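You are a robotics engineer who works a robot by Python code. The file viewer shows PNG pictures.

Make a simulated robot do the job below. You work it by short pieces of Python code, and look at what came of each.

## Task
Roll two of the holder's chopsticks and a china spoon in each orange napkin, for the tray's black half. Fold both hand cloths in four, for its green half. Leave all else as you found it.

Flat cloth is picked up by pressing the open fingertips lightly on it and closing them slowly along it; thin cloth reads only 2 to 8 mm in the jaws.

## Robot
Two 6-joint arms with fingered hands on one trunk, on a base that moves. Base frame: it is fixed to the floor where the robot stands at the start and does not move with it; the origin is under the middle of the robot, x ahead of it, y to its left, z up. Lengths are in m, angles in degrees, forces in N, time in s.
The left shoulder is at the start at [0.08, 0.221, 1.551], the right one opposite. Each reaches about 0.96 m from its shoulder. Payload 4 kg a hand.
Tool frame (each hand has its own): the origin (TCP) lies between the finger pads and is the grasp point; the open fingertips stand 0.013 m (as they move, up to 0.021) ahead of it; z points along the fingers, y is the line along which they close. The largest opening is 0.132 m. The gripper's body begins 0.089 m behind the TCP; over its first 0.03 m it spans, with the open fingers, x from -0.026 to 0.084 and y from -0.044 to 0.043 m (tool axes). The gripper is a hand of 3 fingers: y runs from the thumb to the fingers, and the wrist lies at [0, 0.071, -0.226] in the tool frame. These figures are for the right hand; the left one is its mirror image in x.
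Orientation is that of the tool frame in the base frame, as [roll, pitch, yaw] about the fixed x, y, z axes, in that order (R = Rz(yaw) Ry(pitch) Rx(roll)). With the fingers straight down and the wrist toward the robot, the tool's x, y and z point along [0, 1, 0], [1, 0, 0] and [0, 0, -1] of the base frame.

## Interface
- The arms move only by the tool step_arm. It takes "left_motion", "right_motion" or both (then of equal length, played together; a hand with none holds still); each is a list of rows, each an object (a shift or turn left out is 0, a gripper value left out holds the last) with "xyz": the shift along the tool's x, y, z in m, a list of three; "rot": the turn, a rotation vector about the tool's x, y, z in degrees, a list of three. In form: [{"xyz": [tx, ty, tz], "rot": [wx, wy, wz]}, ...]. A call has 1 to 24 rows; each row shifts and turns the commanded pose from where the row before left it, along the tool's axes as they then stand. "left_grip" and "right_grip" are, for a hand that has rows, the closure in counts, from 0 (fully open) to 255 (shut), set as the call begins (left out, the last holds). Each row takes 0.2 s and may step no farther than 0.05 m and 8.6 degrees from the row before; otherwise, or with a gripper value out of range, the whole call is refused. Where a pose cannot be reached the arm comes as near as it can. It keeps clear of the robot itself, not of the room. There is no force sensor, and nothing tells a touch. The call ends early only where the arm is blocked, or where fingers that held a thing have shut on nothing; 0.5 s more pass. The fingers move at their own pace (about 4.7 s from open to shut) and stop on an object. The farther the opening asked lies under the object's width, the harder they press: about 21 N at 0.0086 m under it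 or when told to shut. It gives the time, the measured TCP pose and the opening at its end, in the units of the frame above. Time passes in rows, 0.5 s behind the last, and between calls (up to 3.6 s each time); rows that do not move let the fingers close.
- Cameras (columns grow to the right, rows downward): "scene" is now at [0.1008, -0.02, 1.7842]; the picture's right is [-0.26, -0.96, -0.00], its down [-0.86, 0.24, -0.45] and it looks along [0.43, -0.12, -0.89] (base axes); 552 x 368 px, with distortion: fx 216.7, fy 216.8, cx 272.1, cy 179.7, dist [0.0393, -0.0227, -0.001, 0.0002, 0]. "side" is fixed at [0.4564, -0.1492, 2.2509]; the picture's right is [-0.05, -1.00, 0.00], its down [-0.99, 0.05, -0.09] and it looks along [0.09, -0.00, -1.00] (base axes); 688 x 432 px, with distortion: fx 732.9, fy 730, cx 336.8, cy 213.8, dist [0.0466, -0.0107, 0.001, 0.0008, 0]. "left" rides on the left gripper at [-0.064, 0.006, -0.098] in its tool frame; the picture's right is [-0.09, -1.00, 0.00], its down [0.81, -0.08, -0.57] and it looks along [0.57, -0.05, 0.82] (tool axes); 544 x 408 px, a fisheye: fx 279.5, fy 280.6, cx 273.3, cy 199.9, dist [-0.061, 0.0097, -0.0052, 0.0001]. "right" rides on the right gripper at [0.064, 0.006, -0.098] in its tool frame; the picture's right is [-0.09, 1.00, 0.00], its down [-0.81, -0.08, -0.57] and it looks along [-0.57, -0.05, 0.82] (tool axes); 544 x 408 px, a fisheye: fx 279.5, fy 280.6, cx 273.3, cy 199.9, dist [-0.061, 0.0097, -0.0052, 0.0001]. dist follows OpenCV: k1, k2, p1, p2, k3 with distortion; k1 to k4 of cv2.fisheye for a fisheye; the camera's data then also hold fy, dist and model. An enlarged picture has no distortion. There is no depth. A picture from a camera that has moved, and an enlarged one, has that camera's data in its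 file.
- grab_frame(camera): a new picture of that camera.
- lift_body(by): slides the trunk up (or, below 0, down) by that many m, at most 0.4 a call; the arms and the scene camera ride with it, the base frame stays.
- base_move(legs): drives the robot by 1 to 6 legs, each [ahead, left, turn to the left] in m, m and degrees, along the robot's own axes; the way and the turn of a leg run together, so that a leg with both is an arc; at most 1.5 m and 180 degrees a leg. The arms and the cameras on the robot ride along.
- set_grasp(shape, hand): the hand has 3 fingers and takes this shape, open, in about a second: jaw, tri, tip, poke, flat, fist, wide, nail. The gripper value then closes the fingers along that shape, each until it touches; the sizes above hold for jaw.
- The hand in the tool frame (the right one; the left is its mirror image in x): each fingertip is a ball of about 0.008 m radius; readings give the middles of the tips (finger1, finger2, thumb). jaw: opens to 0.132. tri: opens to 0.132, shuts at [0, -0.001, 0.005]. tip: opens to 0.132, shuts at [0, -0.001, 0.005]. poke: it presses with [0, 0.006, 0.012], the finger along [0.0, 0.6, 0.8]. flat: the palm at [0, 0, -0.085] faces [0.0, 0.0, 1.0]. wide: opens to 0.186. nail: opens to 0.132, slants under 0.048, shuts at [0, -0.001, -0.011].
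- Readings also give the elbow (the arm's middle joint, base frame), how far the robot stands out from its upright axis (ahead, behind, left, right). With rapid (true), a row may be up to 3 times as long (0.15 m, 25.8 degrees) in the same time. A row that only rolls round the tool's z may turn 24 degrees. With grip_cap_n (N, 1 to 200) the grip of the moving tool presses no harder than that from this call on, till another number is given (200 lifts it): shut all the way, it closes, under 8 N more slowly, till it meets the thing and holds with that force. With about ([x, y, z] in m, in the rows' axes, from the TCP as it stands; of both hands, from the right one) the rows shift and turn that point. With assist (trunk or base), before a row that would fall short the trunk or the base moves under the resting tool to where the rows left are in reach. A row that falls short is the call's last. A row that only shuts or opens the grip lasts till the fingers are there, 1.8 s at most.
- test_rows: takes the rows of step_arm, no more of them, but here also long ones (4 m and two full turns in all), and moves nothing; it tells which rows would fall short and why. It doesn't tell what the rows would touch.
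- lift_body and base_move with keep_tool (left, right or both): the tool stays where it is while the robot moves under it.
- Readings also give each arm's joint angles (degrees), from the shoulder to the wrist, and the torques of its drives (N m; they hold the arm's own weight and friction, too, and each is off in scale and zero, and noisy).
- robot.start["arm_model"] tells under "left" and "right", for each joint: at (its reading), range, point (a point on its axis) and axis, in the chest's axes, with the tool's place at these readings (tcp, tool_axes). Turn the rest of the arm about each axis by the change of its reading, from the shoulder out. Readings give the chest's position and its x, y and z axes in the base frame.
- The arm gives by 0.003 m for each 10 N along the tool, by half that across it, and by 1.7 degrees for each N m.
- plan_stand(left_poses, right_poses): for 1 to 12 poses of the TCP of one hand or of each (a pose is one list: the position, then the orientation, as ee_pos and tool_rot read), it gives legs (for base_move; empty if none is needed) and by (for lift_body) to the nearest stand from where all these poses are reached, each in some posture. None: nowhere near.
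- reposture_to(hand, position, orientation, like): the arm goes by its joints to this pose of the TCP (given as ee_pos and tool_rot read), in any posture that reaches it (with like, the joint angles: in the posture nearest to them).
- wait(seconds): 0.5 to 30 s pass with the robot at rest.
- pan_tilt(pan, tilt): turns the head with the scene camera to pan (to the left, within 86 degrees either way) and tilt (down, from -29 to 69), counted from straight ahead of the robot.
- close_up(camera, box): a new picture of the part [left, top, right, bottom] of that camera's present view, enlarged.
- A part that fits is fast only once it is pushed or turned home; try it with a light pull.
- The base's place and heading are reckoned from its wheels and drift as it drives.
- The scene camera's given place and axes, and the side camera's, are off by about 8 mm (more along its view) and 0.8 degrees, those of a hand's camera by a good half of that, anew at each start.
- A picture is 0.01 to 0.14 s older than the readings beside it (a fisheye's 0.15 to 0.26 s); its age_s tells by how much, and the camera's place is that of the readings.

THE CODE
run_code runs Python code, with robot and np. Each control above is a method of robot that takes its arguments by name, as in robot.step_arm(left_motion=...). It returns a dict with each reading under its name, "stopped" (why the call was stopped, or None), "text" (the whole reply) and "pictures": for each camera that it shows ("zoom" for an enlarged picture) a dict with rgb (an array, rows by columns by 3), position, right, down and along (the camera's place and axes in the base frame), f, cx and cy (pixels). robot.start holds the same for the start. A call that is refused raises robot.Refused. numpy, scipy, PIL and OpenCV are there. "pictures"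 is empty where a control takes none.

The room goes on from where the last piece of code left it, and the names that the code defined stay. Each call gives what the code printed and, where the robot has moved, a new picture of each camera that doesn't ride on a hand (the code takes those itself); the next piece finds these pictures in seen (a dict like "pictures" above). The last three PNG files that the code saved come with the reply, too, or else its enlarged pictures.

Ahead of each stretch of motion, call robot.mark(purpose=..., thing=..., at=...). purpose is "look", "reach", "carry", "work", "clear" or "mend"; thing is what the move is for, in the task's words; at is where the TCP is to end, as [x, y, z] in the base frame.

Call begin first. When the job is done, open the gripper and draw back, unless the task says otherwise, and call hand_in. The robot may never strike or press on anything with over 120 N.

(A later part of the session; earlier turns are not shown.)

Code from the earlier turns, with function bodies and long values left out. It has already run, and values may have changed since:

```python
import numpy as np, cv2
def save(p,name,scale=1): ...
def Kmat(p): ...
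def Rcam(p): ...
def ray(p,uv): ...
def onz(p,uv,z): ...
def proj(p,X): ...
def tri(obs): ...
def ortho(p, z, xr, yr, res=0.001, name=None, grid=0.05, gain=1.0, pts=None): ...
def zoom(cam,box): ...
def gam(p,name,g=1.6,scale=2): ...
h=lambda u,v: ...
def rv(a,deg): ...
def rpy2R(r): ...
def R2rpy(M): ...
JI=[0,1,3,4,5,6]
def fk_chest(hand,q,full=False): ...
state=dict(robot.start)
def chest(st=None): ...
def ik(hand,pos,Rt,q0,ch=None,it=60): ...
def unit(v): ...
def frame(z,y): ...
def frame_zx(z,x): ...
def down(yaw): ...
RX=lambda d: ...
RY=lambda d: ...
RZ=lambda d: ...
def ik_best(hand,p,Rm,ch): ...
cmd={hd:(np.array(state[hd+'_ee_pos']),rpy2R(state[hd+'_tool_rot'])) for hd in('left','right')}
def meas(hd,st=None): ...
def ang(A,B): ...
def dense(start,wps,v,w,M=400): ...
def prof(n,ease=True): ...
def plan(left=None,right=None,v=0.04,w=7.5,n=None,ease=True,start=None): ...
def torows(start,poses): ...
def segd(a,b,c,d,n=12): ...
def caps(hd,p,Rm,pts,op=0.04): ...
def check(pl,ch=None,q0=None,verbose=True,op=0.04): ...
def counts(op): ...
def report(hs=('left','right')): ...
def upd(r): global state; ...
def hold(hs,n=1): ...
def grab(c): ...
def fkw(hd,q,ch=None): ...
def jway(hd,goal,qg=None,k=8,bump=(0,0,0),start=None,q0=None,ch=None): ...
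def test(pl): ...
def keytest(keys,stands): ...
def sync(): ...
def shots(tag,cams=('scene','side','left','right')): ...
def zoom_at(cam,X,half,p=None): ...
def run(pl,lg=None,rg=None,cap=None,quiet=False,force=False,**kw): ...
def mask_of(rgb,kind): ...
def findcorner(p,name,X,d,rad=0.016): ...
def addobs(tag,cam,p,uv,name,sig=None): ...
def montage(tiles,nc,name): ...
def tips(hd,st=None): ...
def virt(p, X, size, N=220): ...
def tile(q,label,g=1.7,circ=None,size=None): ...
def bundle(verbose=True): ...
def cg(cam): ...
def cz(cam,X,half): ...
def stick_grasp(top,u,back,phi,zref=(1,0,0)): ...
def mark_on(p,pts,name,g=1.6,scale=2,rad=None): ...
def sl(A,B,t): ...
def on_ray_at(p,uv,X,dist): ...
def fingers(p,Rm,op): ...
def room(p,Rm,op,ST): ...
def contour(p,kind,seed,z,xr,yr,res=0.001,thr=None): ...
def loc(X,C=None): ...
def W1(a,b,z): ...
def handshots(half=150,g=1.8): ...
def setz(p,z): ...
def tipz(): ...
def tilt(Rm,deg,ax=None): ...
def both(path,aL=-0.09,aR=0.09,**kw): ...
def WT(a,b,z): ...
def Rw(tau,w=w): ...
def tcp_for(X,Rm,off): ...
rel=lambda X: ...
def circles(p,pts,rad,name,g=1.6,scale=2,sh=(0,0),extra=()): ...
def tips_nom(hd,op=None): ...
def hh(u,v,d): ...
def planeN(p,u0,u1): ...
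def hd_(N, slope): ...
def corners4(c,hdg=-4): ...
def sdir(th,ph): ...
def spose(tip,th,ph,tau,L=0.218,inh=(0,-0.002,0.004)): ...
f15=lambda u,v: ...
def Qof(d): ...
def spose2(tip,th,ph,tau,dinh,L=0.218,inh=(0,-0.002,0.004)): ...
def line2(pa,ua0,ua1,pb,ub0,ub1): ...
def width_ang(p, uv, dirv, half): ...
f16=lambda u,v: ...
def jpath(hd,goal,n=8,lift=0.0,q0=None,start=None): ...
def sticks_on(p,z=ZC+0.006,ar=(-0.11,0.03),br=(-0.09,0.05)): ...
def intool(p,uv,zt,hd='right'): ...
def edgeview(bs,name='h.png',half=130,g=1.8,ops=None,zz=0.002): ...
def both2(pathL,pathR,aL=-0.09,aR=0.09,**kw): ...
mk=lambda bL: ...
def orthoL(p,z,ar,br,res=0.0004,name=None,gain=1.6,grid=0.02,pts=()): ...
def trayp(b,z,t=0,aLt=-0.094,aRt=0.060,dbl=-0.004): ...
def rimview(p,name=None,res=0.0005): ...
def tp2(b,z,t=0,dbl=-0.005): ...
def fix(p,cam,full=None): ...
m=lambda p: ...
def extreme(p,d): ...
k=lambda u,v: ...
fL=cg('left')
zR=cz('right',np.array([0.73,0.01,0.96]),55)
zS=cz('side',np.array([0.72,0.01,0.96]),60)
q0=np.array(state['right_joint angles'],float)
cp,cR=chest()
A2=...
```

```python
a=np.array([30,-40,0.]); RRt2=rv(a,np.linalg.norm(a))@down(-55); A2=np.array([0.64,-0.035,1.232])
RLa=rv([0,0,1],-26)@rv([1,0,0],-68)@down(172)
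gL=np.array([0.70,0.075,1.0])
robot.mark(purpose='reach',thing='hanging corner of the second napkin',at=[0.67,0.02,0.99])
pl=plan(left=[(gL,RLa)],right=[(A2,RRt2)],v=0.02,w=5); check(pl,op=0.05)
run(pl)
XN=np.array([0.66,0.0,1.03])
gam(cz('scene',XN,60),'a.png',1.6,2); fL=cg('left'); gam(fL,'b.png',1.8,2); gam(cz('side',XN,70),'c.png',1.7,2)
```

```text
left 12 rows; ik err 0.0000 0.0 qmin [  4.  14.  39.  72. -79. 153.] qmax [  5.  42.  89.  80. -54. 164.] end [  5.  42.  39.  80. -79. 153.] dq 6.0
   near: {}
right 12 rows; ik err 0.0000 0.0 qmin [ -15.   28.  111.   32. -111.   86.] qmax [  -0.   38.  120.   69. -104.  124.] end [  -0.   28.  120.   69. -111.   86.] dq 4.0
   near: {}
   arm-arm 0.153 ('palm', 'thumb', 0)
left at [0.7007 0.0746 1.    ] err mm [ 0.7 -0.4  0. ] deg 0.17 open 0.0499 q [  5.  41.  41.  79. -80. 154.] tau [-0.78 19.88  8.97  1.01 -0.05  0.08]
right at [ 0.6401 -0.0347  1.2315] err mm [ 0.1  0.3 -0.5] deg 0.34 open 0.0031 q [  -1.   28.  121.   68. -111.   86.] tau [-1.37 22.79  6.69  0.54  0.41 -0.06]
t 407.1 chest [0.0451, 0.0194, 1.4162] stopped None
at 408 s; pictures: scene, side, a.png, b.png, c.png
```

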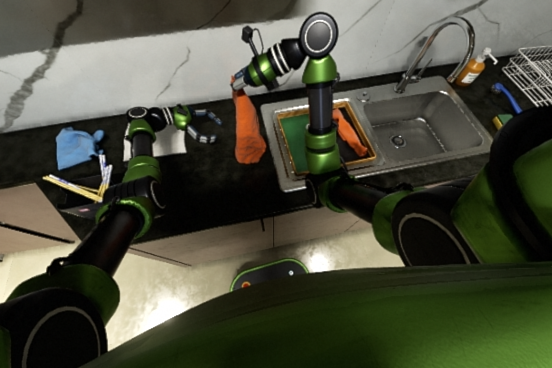

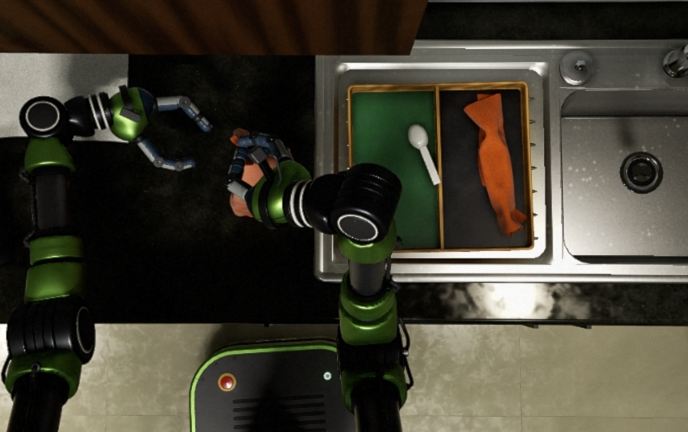

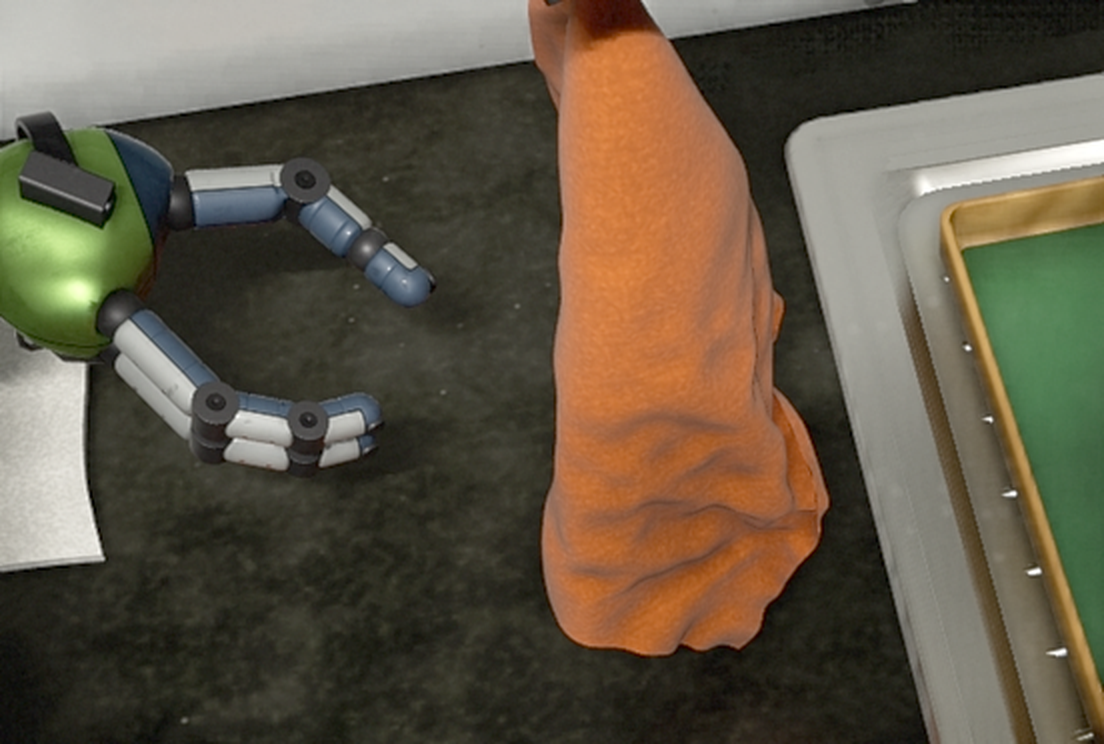

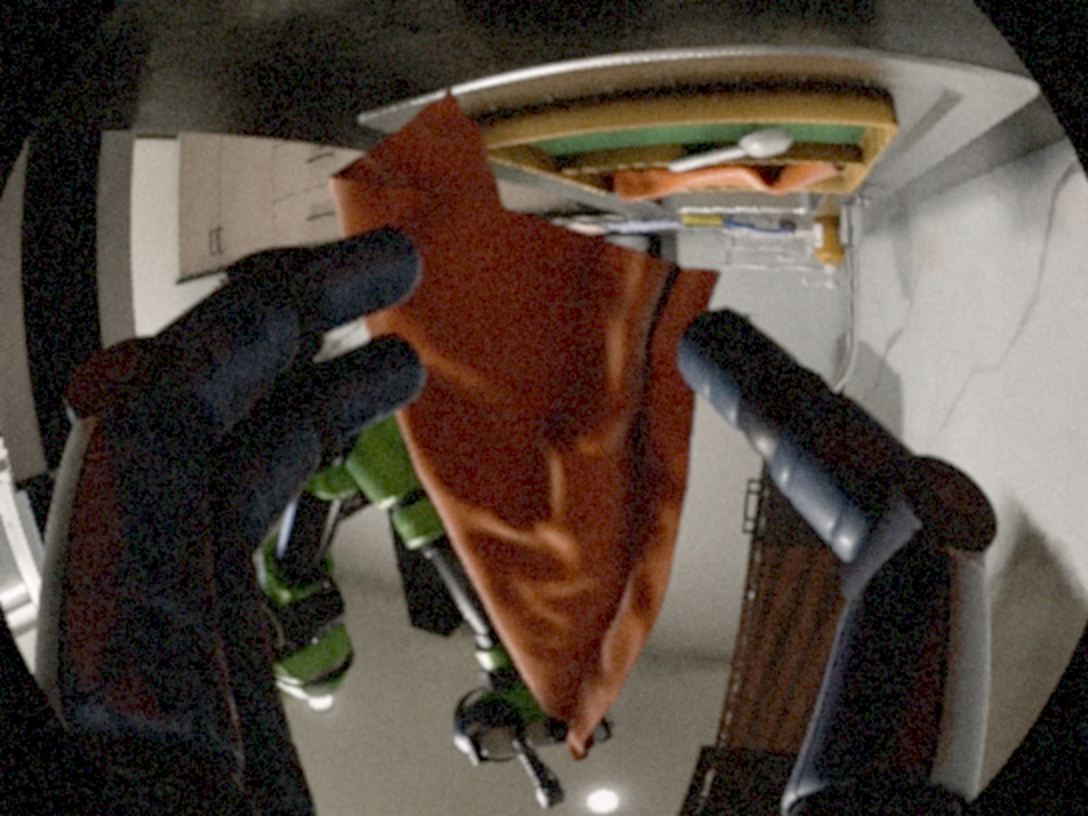

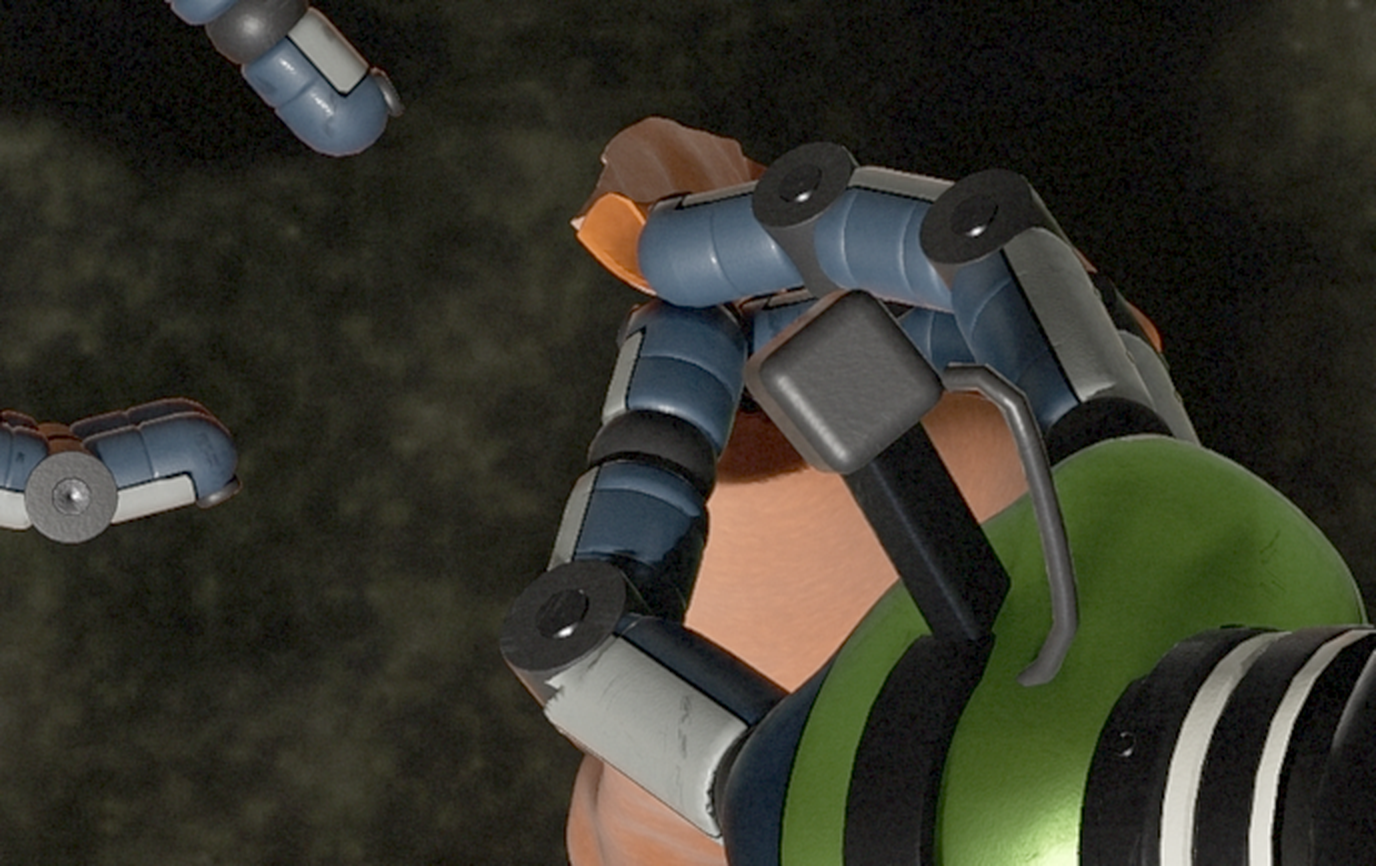

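```python
ch=chest(); q0=np.array(state['right_joint angles'],float); ql=np.array(state['left_joint angles'],float)
zS=cz('side',XN,70)
print('B',tri([(fL,h(718,270)),(zS,h(765,168))]),'flute',tri([(fL,h(665,265)),(zS,h(650,118))]))
for A2 in(np.array([0.58,-0.035,1.215]),np.array([0.55,-0.0,1.215])):
    print(A2)
    for tw in(15,30,45):
      for py,rx in[(-5,50),(-15,50),(-5,60),(-15,60),(-25,45)]:
        a=np.array([rx,py,0.]); Rm=rv(a,np.linalg.norm(a))@down(-100+tw)
        q,ep,er,pts=ik('right',A2,Rm,q0,ch); w_=A2+Rm@[0,0.071,-0.226]
        if ep<0.002: print(tw,py,rx,q[JI].round(),'wrist',w_.round(2))
    for az in(-45,-55,-65):
      for el in(45,60):
        Rm=rv([0,0,1],az)@rv([1,0,0],-el)@down(180)
        q,ep,er,pts=ik('left',A2+[0.055,0.015,-0.235],Rm,ql,ch); print('  L',az,el,q[JI].round(),round(ep,3))
```

```text
B (array([ 0.71466862, -0.01916243,  0.98568931]), [0.0004, 0.0004]) flute (array([0.71379136, 0.00344515, 0.98607413]), [0.0106, 0.0106])
[ 0.58  -0.035  1.215]
15 -5 50 [  7.  24. 111.  96. -96. 127.] wrist [ 0.57 -0.25  1.31]
15 -15 50 [  7.  20. 117.  93. -93. 120.] wrist [ 0.54 -0.25  1.3 ]
15 -5 60 [  8.  21. 109. 104. -91. 122.] wrist [ 0.57 -0.27  1.27]
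15 -15 60 [  9.  17. 114. 102. -89. 114.] wrist [ 0.55 -0.26  1.26]
15 -25 45 [  6.  17. 124.  86. -91. 115.] wrist [ 0.51 -0.24  1.31]
30 -5 50 [   6.   26.  108.  100. -104.  116.] wrist [ 0.59 -0.25  1.31]
30 -15 50 [   7.   23.  114.   97. -101.  109.] wrist [ 0.56 -0.25  1.31]
30 -5 60 [   8.   23.  105.  108. -100.  110.] wrist [ 0.59 -0.26  1.27]
30 -15 60 [  8.  20. 111. 105. -98. 103.] wrist [ 0.56 -0.26  1.27]
30 -25 45 [   6.   20.  121.   89. -100.  104.] wrist [ 0.53 -0.24  1.32]
45 -5 50 [   6.   29.  105.  103. -112.  105.] wrist [ 0.61 -0.25  1.32]
45 -15 50 [   6.   25.  112.   99. -110.   98.] wrist [ 0.57 -0.25  1.32]
45 -5 60 [   7.   26.  103.  110. -109.   99.] wrist [ 0.61 -0.26  1.28]
45 -15 60 [   8.   23.  108.  106. -107.   92.] wrist [ 0.58 -0.26  1.28]
45 -25 45 [   5.   23.  119.   91. -109.   94.] wrist [ 0.54 -0.24  1.33]
  L -45 45 [-10.  34.  64.  55. -82. 162.] 0.0
  L -45 60 [ -7.  40.  47.  68. -83. 159.] 0.0
  L -55 45 [-11.  40.  53.  57. -88. 153.] 0.0
  L -55 60 [ -8.  53.  22.  67. -87. 145.] 0.0
  L -65 45 [-12.  48.  40.  57. -92. 143.] 0.0
  L -65 60 [-10.  63.   2.  64. -90. 133.] 0.026
[ 0.55  -0.     1.215]
15 -5 50 [  3.  20. 118.  93. -93. 130.] wrist [ 0.54 -0.22  1.31]
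15 -15 50 [  3.  16. 123.  90. -90. 122.] wrist [ 0.51 -0.22  1.3 ]
15 -5 60 [  4.  16. 115. 101. -88. 123.] wrist [ 0.54 -0.23  1.27]
15 -15 60 [  4.  13. 120.  99. -85. 115.] wrist [ 0.52 -0.23  1.26]
15 -25 45 [  1.  13. 129.  82. -88. 117.] wrist [ 0.48 -0.21  1.31]
30 -5 50 [   2.   23.  115.   98. -100.  118.] wrist [ 0.56 -0.22  1.31]
30 -15 50 [  2.  19. 120.  94. -98. 111.] wrist [ 0.53 -0.22  1.31]
30 -5 60 [  4.  19. 112. 105. -96. 111.] wrist [ 0.56 -0.23  1.27]
30 -15 60 [  4.  16. 117. 102. -94. 104.] wrist [ 0.53 -0.23  1.27]
30 -25 45 [  1.  16. 127.  86. -97. 106.] wrist [ 0.5  -0.21  1.32]
45 -5 50 [   2.   25.  112.  101. -109.  107.] wrist [ 0.58 -0.21  1.32]
45 -15 50 [   2.   22.  118.   96. -107.  101.] wrist [ 0.54 -0.21  1.32]
45 -5 60 [   3.   22.  110.  108. -105.  100.] wrist [ 0.58 -0.23  1.28]
45 -15 60 [   4.   18.  115.  104. -103.   93.] wrist [ 0.55 -0.23  1.28]
45 -25 45 [   0.   19.  125.   88. -107.   96.] wrist [ 0.51 -0.2   1.33]
  L -45 45 [ -7.  28.  74.  55. -87. 164.] 0.0
  L -45 60 [ -4.  32.  60.  67. -88. 163.] 0.0
  L -55 45 [ -8.  33.  66.  57. -93. 156.] 0.0
  L -55 60 [ -5.  40.  47.  67. -94. 154.] 0.0
  L -65 45 [ -9.  39.  57.  57. -98. 148.] 0.0
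  L -65 60 [ -7.  50.  27.  65. -97. 143.] 0.0
at 408 s; pictures: 1273_zoom.png
```

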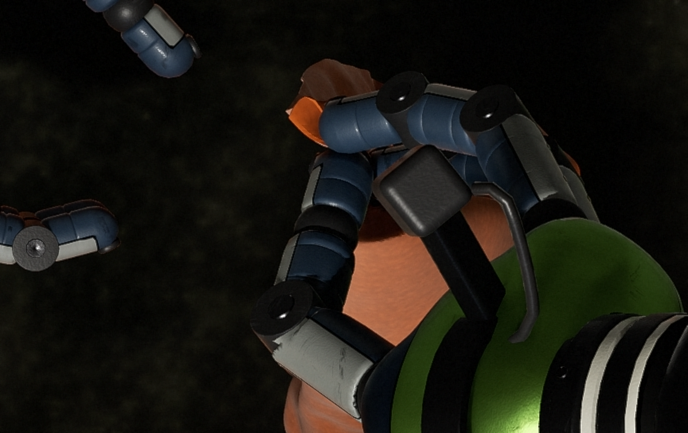

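```python
a=np.array([55,-12,0.]); RRt3=rv(a,np.linalg.norm(a))@down(-60); A3=np.array([0.56,-0.02,1.222])
RLb=rv([0,0,1],-55)@rv([1,0,0],-52)@down(180)
gL=np.array([0.635,0.02,0.985])-RLb[:,2]*0.065
pl=plan(left=[(gL+[0.012,0.015,0],sl(RLa,RLb,0.6)),(gL,RLb)],right=[(A3,RRt3)],v=0.018,w=5); check(pl,op=0.05)
run(pl)
XN=np.array([0.60,0.0,1.03])
gam(cz('scene',XN,60),'a.png',1.6,2); fL=cg('left'); gam(fL,'b.png',1.8,2); zS=cz('side',XN,70); gam(zS,'c.png',1.7,2)
```

```text
left 10 rows; ik err 0.0000 0.0 qmin [ -3.  43.  33.  61. -93. 148.] qmax [  5.  54.  39.  78. -80. 153.] end [ -3.  54.  33.  61. -93. 148.] dq 2.0
   near: {}
right 10 rows; ik err 0.0000 0.0 qmin [   0.   22.  114.   71. -110.   87.] qmax [   6.   28.  120.  103. -104.  103.] end [   6.   22.  114.  103. -104.  103.] dq 5.0
   near: {}
   arm-arm 0.178 ('fore', 'thumb', 9)
left at [0.6769 0.0488 1.0245] err mm [-0.1 -0.6 -0.5] deg 0.41 open 0.0499 q [ -3.  52.  37.  61. -94. 149.] tau [-0.47 21.02  8.84  0.98 -0.07  0.34]
right at [ 0.5602 -0.02    1.2213] err mm [ 0.2  0.  -0.7] deg 0.14 open 0.0031 q [   5.   22.  115.  102. -104.  104.] tau [-1.430e+00  2.144e+01  7.750e+00  9.300e-01  5.500e-01  2.000e-02]
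t 411.2 chest [0.0453, 0.0189, 1.4162] stopped None
at 411 s; pictures: scene, side, a.png, b.png, c.png
```

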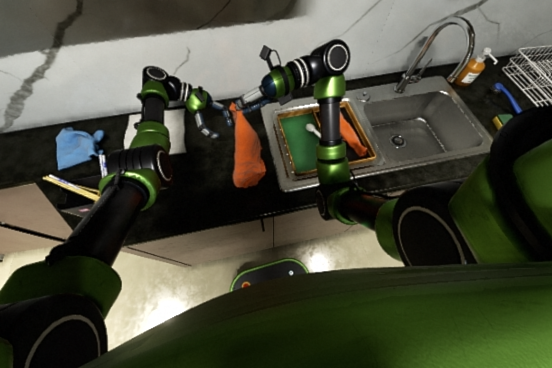

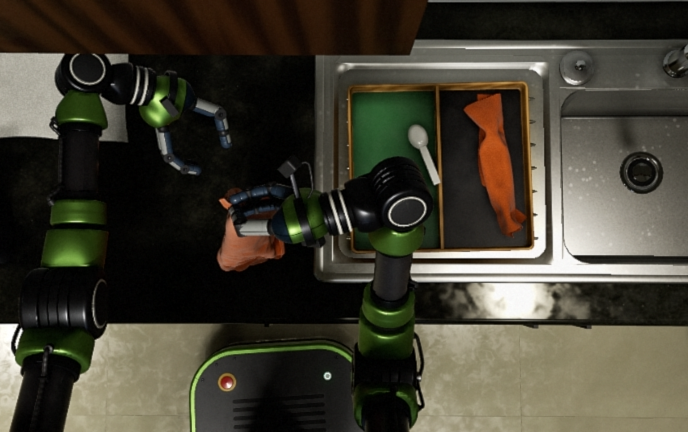

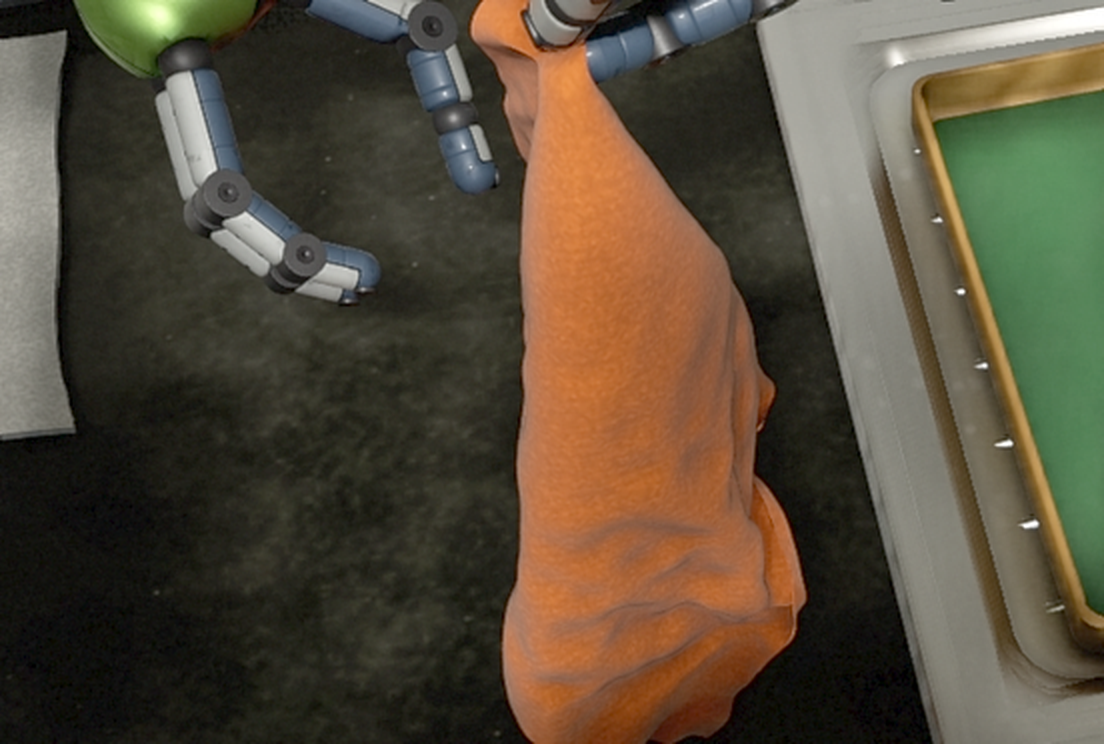

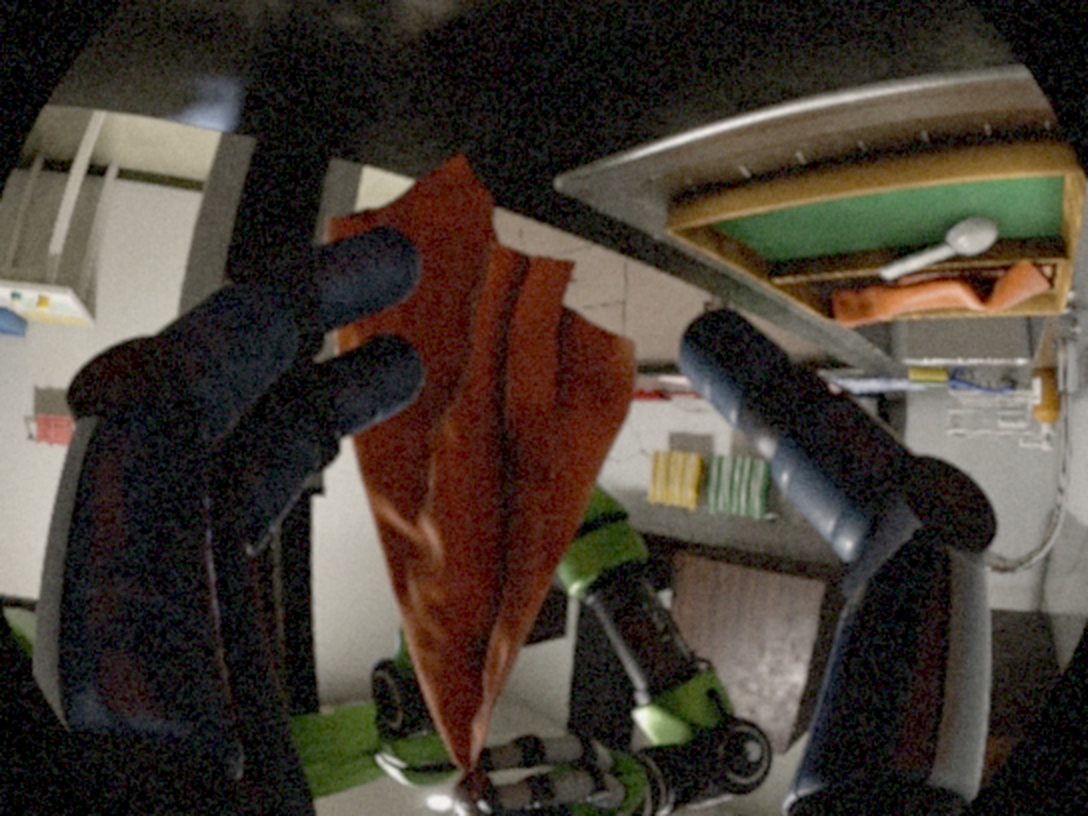

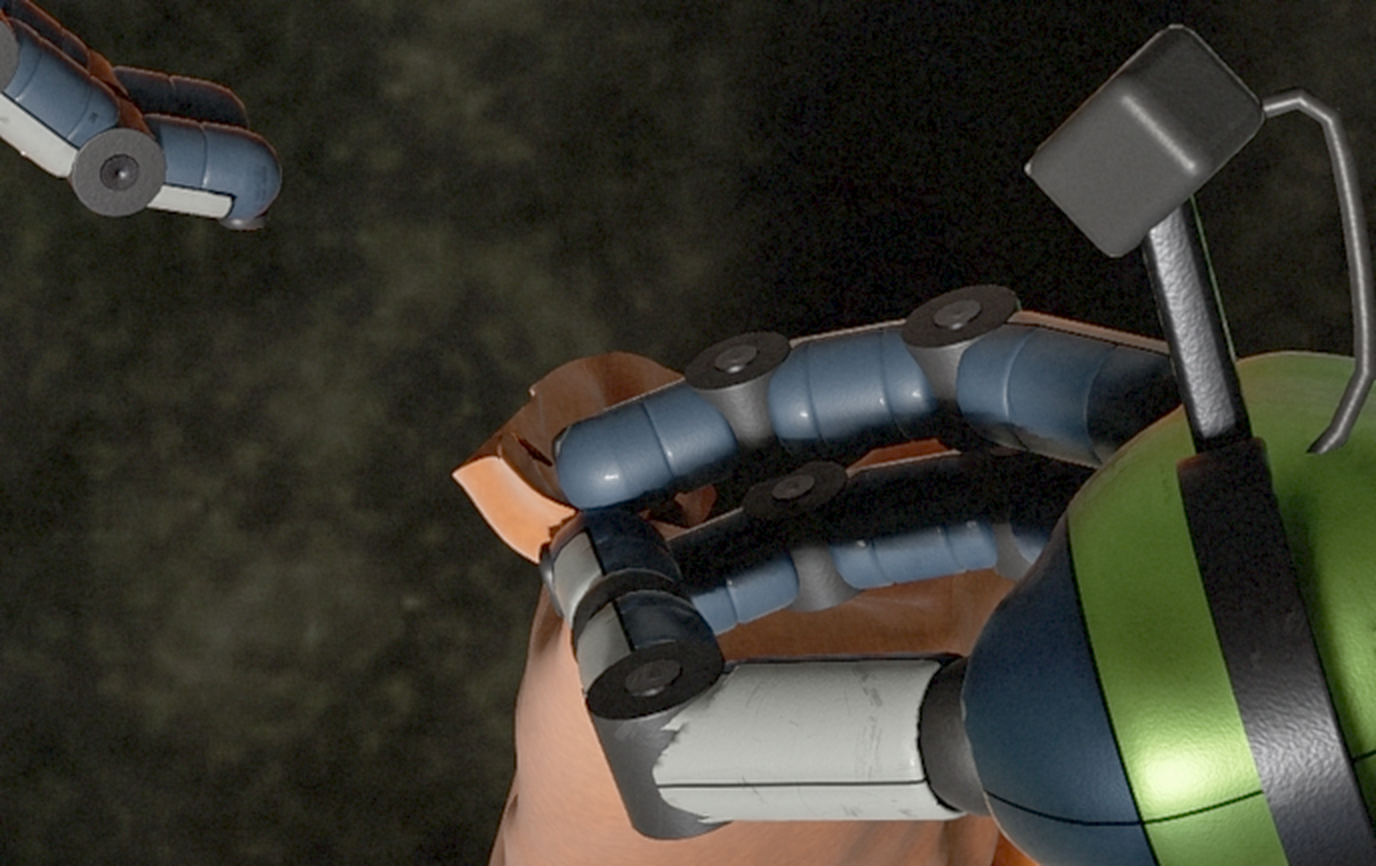

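```python
pm,Rm=meas('left')
for nme,uv in(('arc left',(530,395)),('arc top',(610,352)),('arc right',(690,380))):
    for z in(0.965,0.975,0.985):
        X=onz(zS,h(*uv),z); print(nme,X.round(4),'in left cam',(proj(fL,X)[0]*2).round(),'tool',(Rm.T@(X-pm)).round(3))
zL=cz('left',np.array([0.62,0.0,0.98]),70); gam(zL,'a.png',2.0,1.8)
gam(cg('right'),'b.png',1.6,2)
```

```text
arc left [0.6148 0.0282 0.965 ] in left cam [494. 189.] tool [-0.008  0.018  0.086]
arc left [0.6136 0.0268 0.975 ] in left cam [492. 219.] tool [0.001 0.018 0.081]
arc left [0.6124 0.0254 0.985 ] in left cam [491. 251.] tool [0.01  0.017 0.077]
arc top [0.6218 0.0135 0.965 ] in left cam [544. 196.] tool [-0.006  0.002  0.088]
arc top [0.6205 0.0122 0.975 ] in left cam [542. 226.] tool [0.003 0.002 0.083]
arc top [0.6192 0.0109 0.985 ] in left cam [541. 257.] tool [0.012 0.002 0.079]
arc right [ 6.159e-01 -6.000e-04  9.650e-01] in left cam [566. 213.] tool [ 0.002 -0.006  0.098]
arc right [ 0.6147 -0.0018  0.975 ] in left cam [564. 241.] tool [ 0.011 -0.006  0.093]
arc right [ 0.6135 -0.003   0.985 ] in left cam [563. 270.] tool [ 0.02  -0.007  0.089]
at 411 s; pictures: a.png, b.png
```

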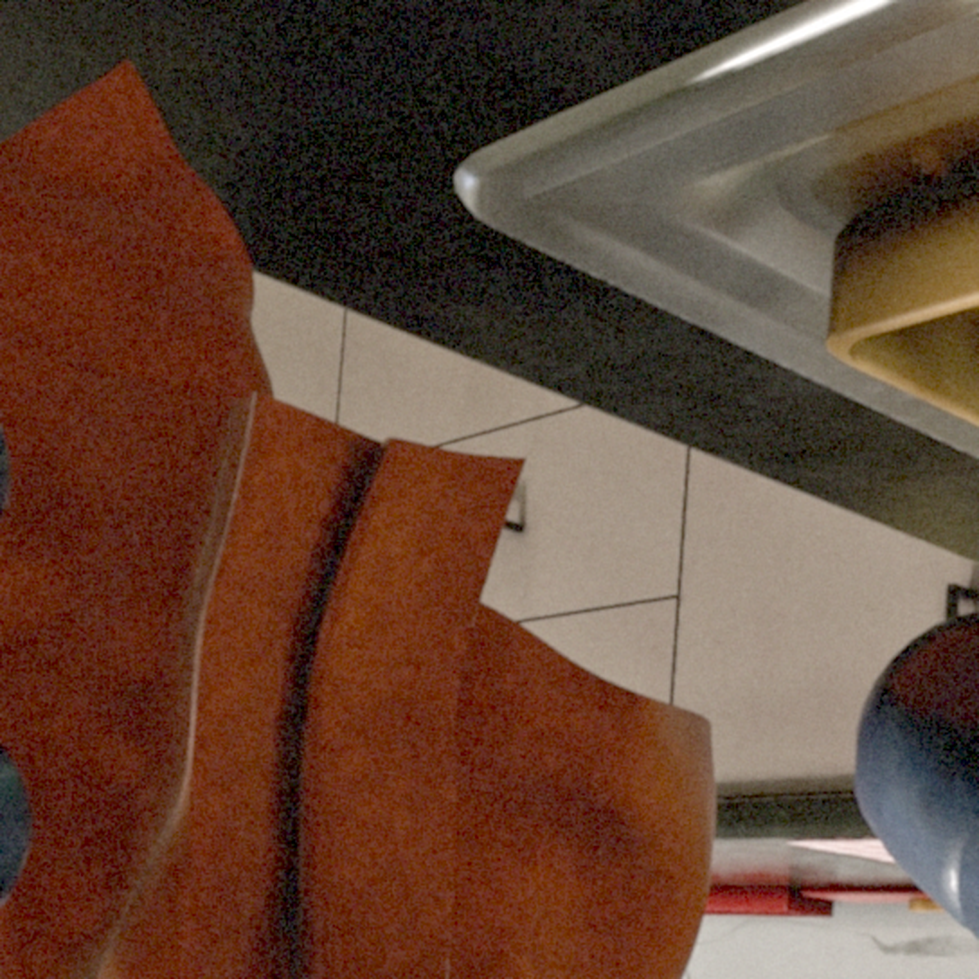

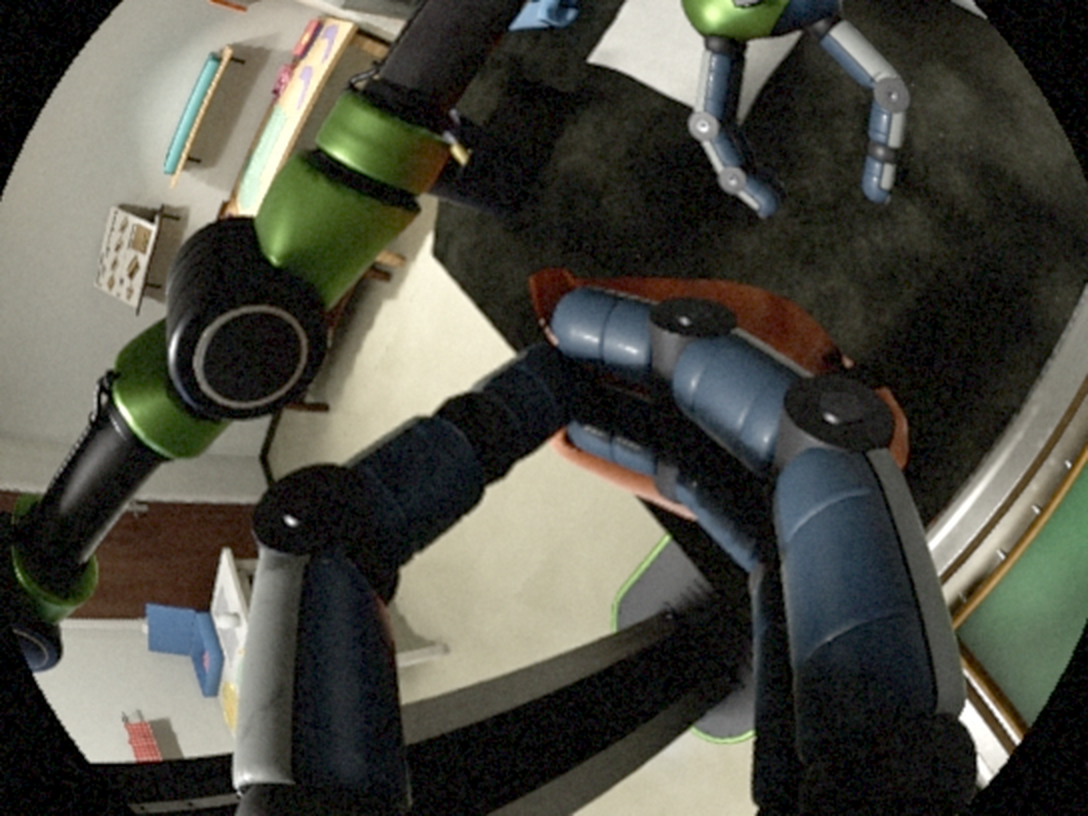

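```python
sync(); cmd['right']=(A3,RRt3)
cen=np.array([0.600,0.003,1.006]); gL=cen-RLb[:,2]*0.0045
robot.mark(purpose='reach',thing='hanging corner of the second napkin',at=gL.round(3).tolist())
hz=unit(RLb[:,2]*[1,1,0])
pl=plan(left=[(gL-hz*0.03+[0,0,0.006],RLb),(gL,RLb)],v=0.014); check(pl,op=0.05)
run(pl)
fL=cg('left'); gam(fL,'a.png',1.9,2); zS=cz('side',XN,50); gam(zS,'b.png',1.7,2)
```

```text
left 9 rows; ik err 0.0000 0.0 qmin [ -8.  36.  36.  61. -95. 149.] qmax [ -3.  52.  63.  62. -94. 161.] end [ -8.  36.  63.  62. -95. 161.] dq 5.0
   near: {}
left at [0.6033 0.0045 1.0091] err mm [ 0.4 -0.5  0.3] deg 0.30 open 0.0499 q [ -7.  35.  65.  62. -95. 161.] tau [-0.22 18.57  7.92  0.9   0.22  0.26]
t 414.0 chest [0.0448, 0.0188, 1.4162] stopped None
at 414 s; pictures: scene, side, a.png, b.png
```

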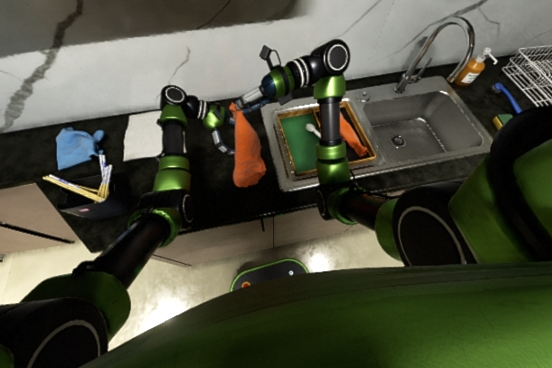

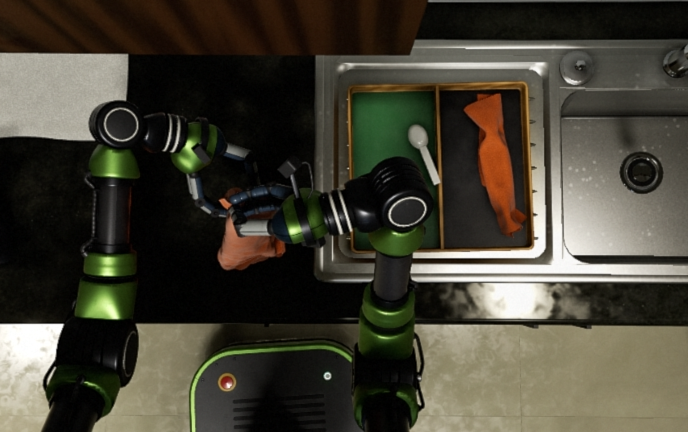

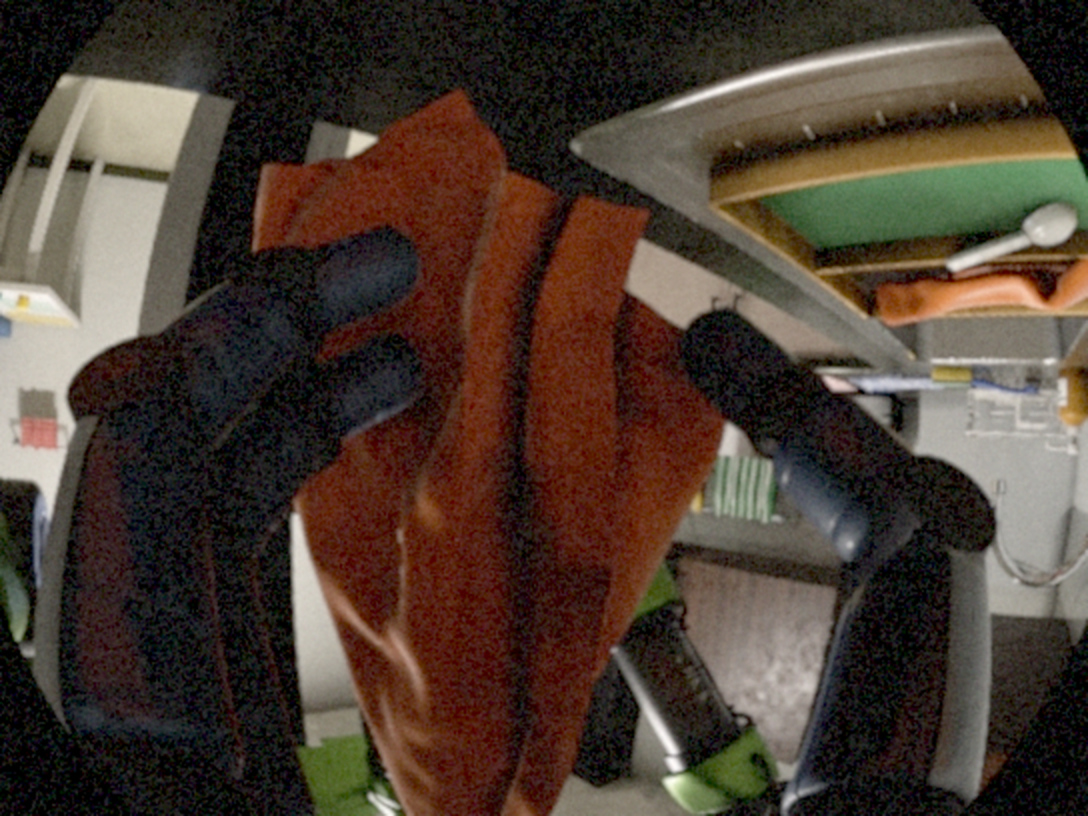

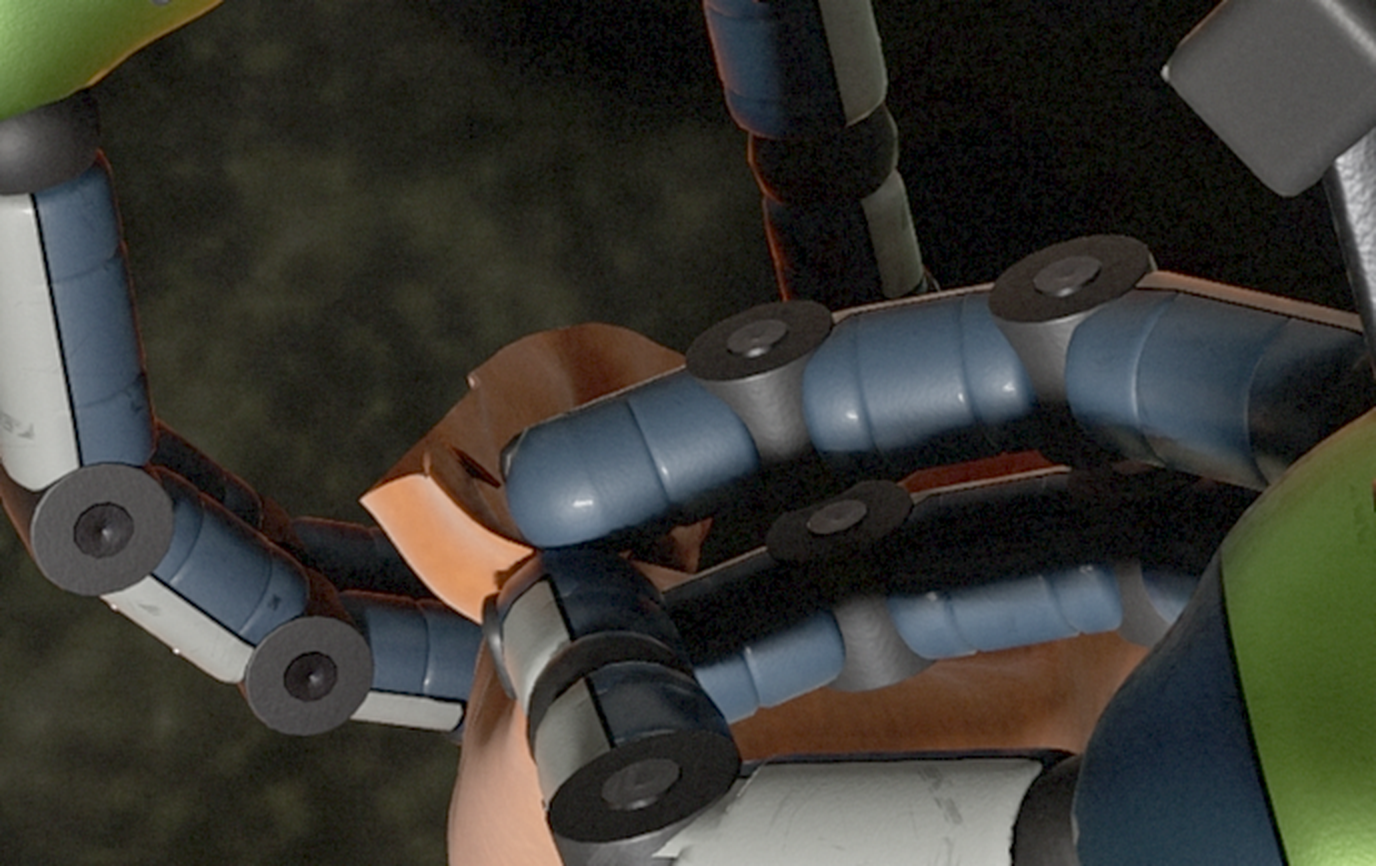

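```python
run(hold(['left'],2),lg=255,cap=14); print(state['left_fingertips'])
fL=cg('left'); gam(fL,'a.png',1.9,2); zS=cz('side',XN,50); gam(zS,'b.png',1.7,2)
```

```text
left at [0.6034 0.0045 1.0091] err mm [ 0.5 -0.5  0.3] deg 0.30 open 0.0 q [ -7.  35.  65.  62. -95. 161.] tau [-1.05 17.69  8.71  0.83  0.18  0.27]
t 416.9 chest [0.0448, 0.0187, 1.4162] stopped None
[[-0.0125, 0.0005, 0.0046], [0.0125, 0.0052, 0.0064], [0.0006, -0.002, 0.0042]]
at 418 s; pictures: scene, side, a.png, b.png
```

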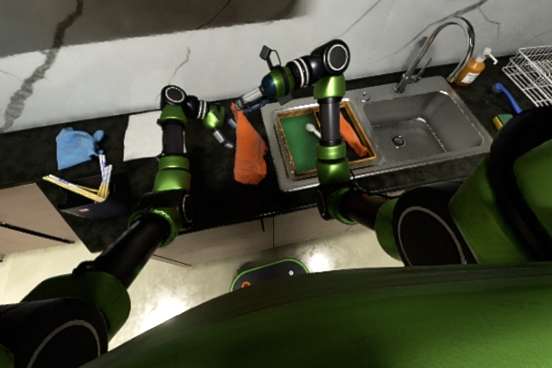

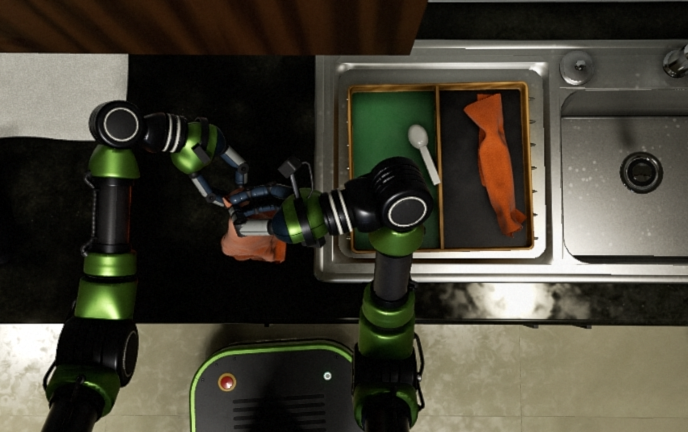

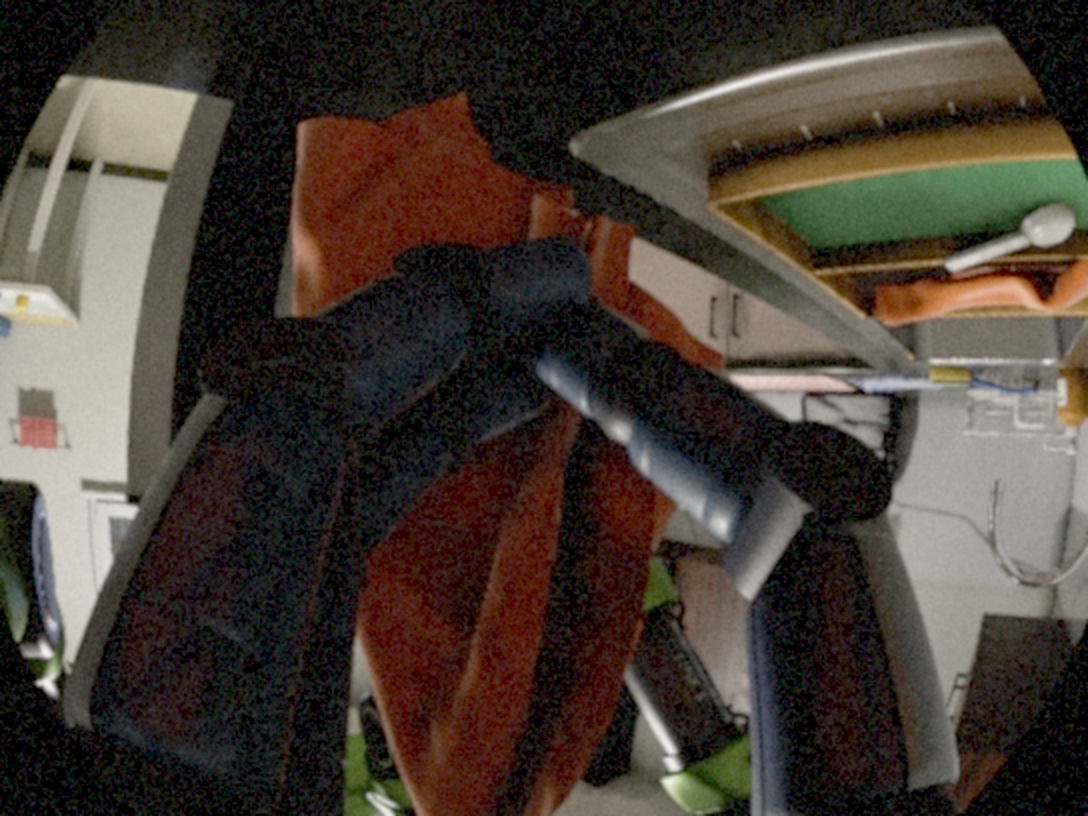

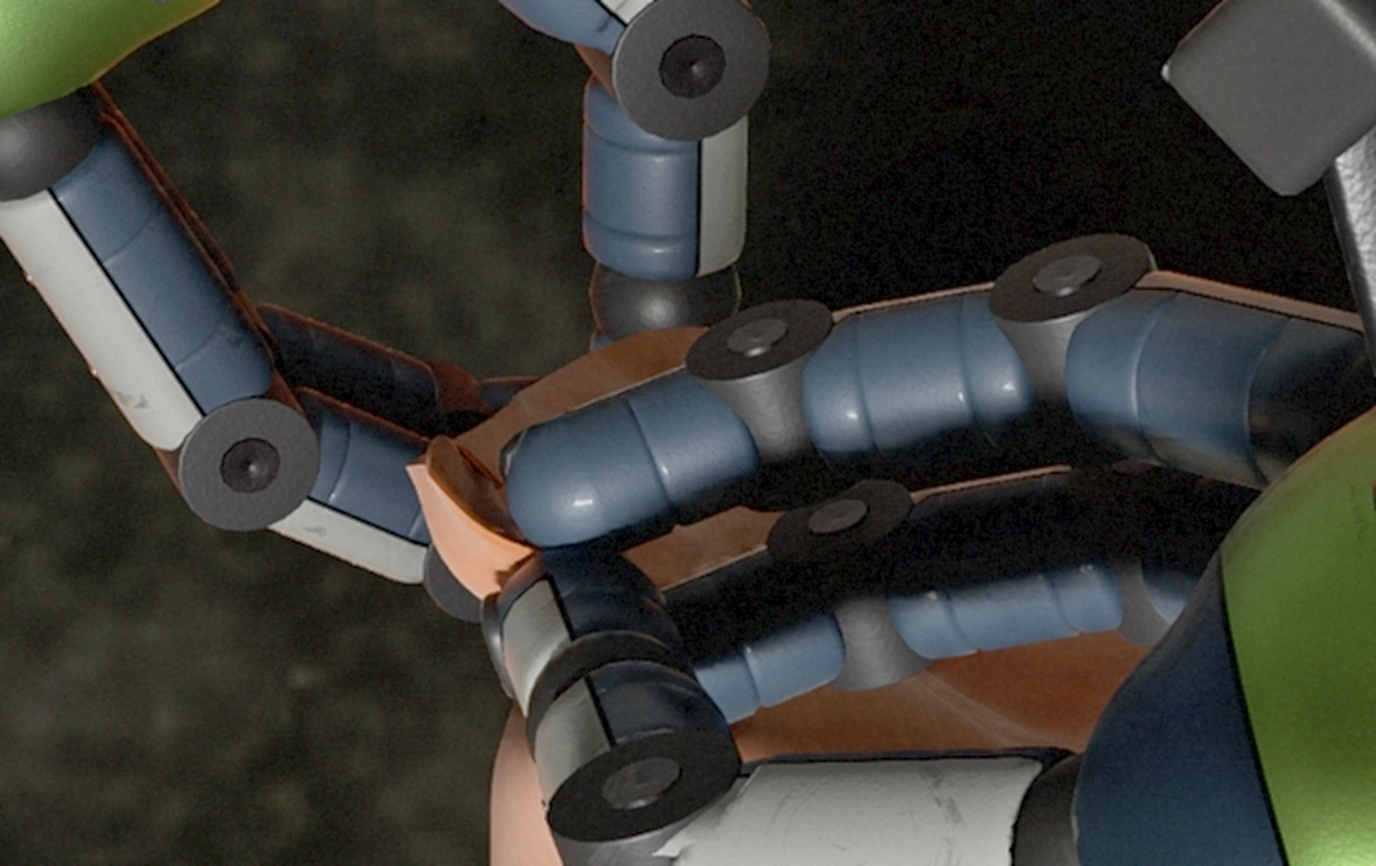

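```python
robot.mark(purpose='carry',thing='second napkin, by two corners',at=[0.68,0.17,1.165])
pL=cmd['left'][0]
run(plan(left=[(pL+[0.02,0.045,0.015],rv([0,0,1],8)@RLb)],v=0.015)); print(state['left_fingertips'])
fL=cg('left'); gam(fL,'a.png',1.9,2); gam(cz('scene',XN,50),'b.png',1.7,2)
```

```text
left at [0.6231 0.0506 1.0243] err mm [0.2 0.6 0.5] deg 0.39 open 0.0 q [ -2.  34.  69.  62. -95. 166.] tau [-1.19 17.79  8.9   0.8   0.23  0.31]
t 419.5 chest [0.0448, 0.0192, 1.4162] stopped None
[[-0.0125, 0.0005, 0.0046], [0.0125, 0.0052, 0.0064], [0.0006, -0.002, 0.0042]]
at 421 s; pictures: scene, side, a.png, b.png
```

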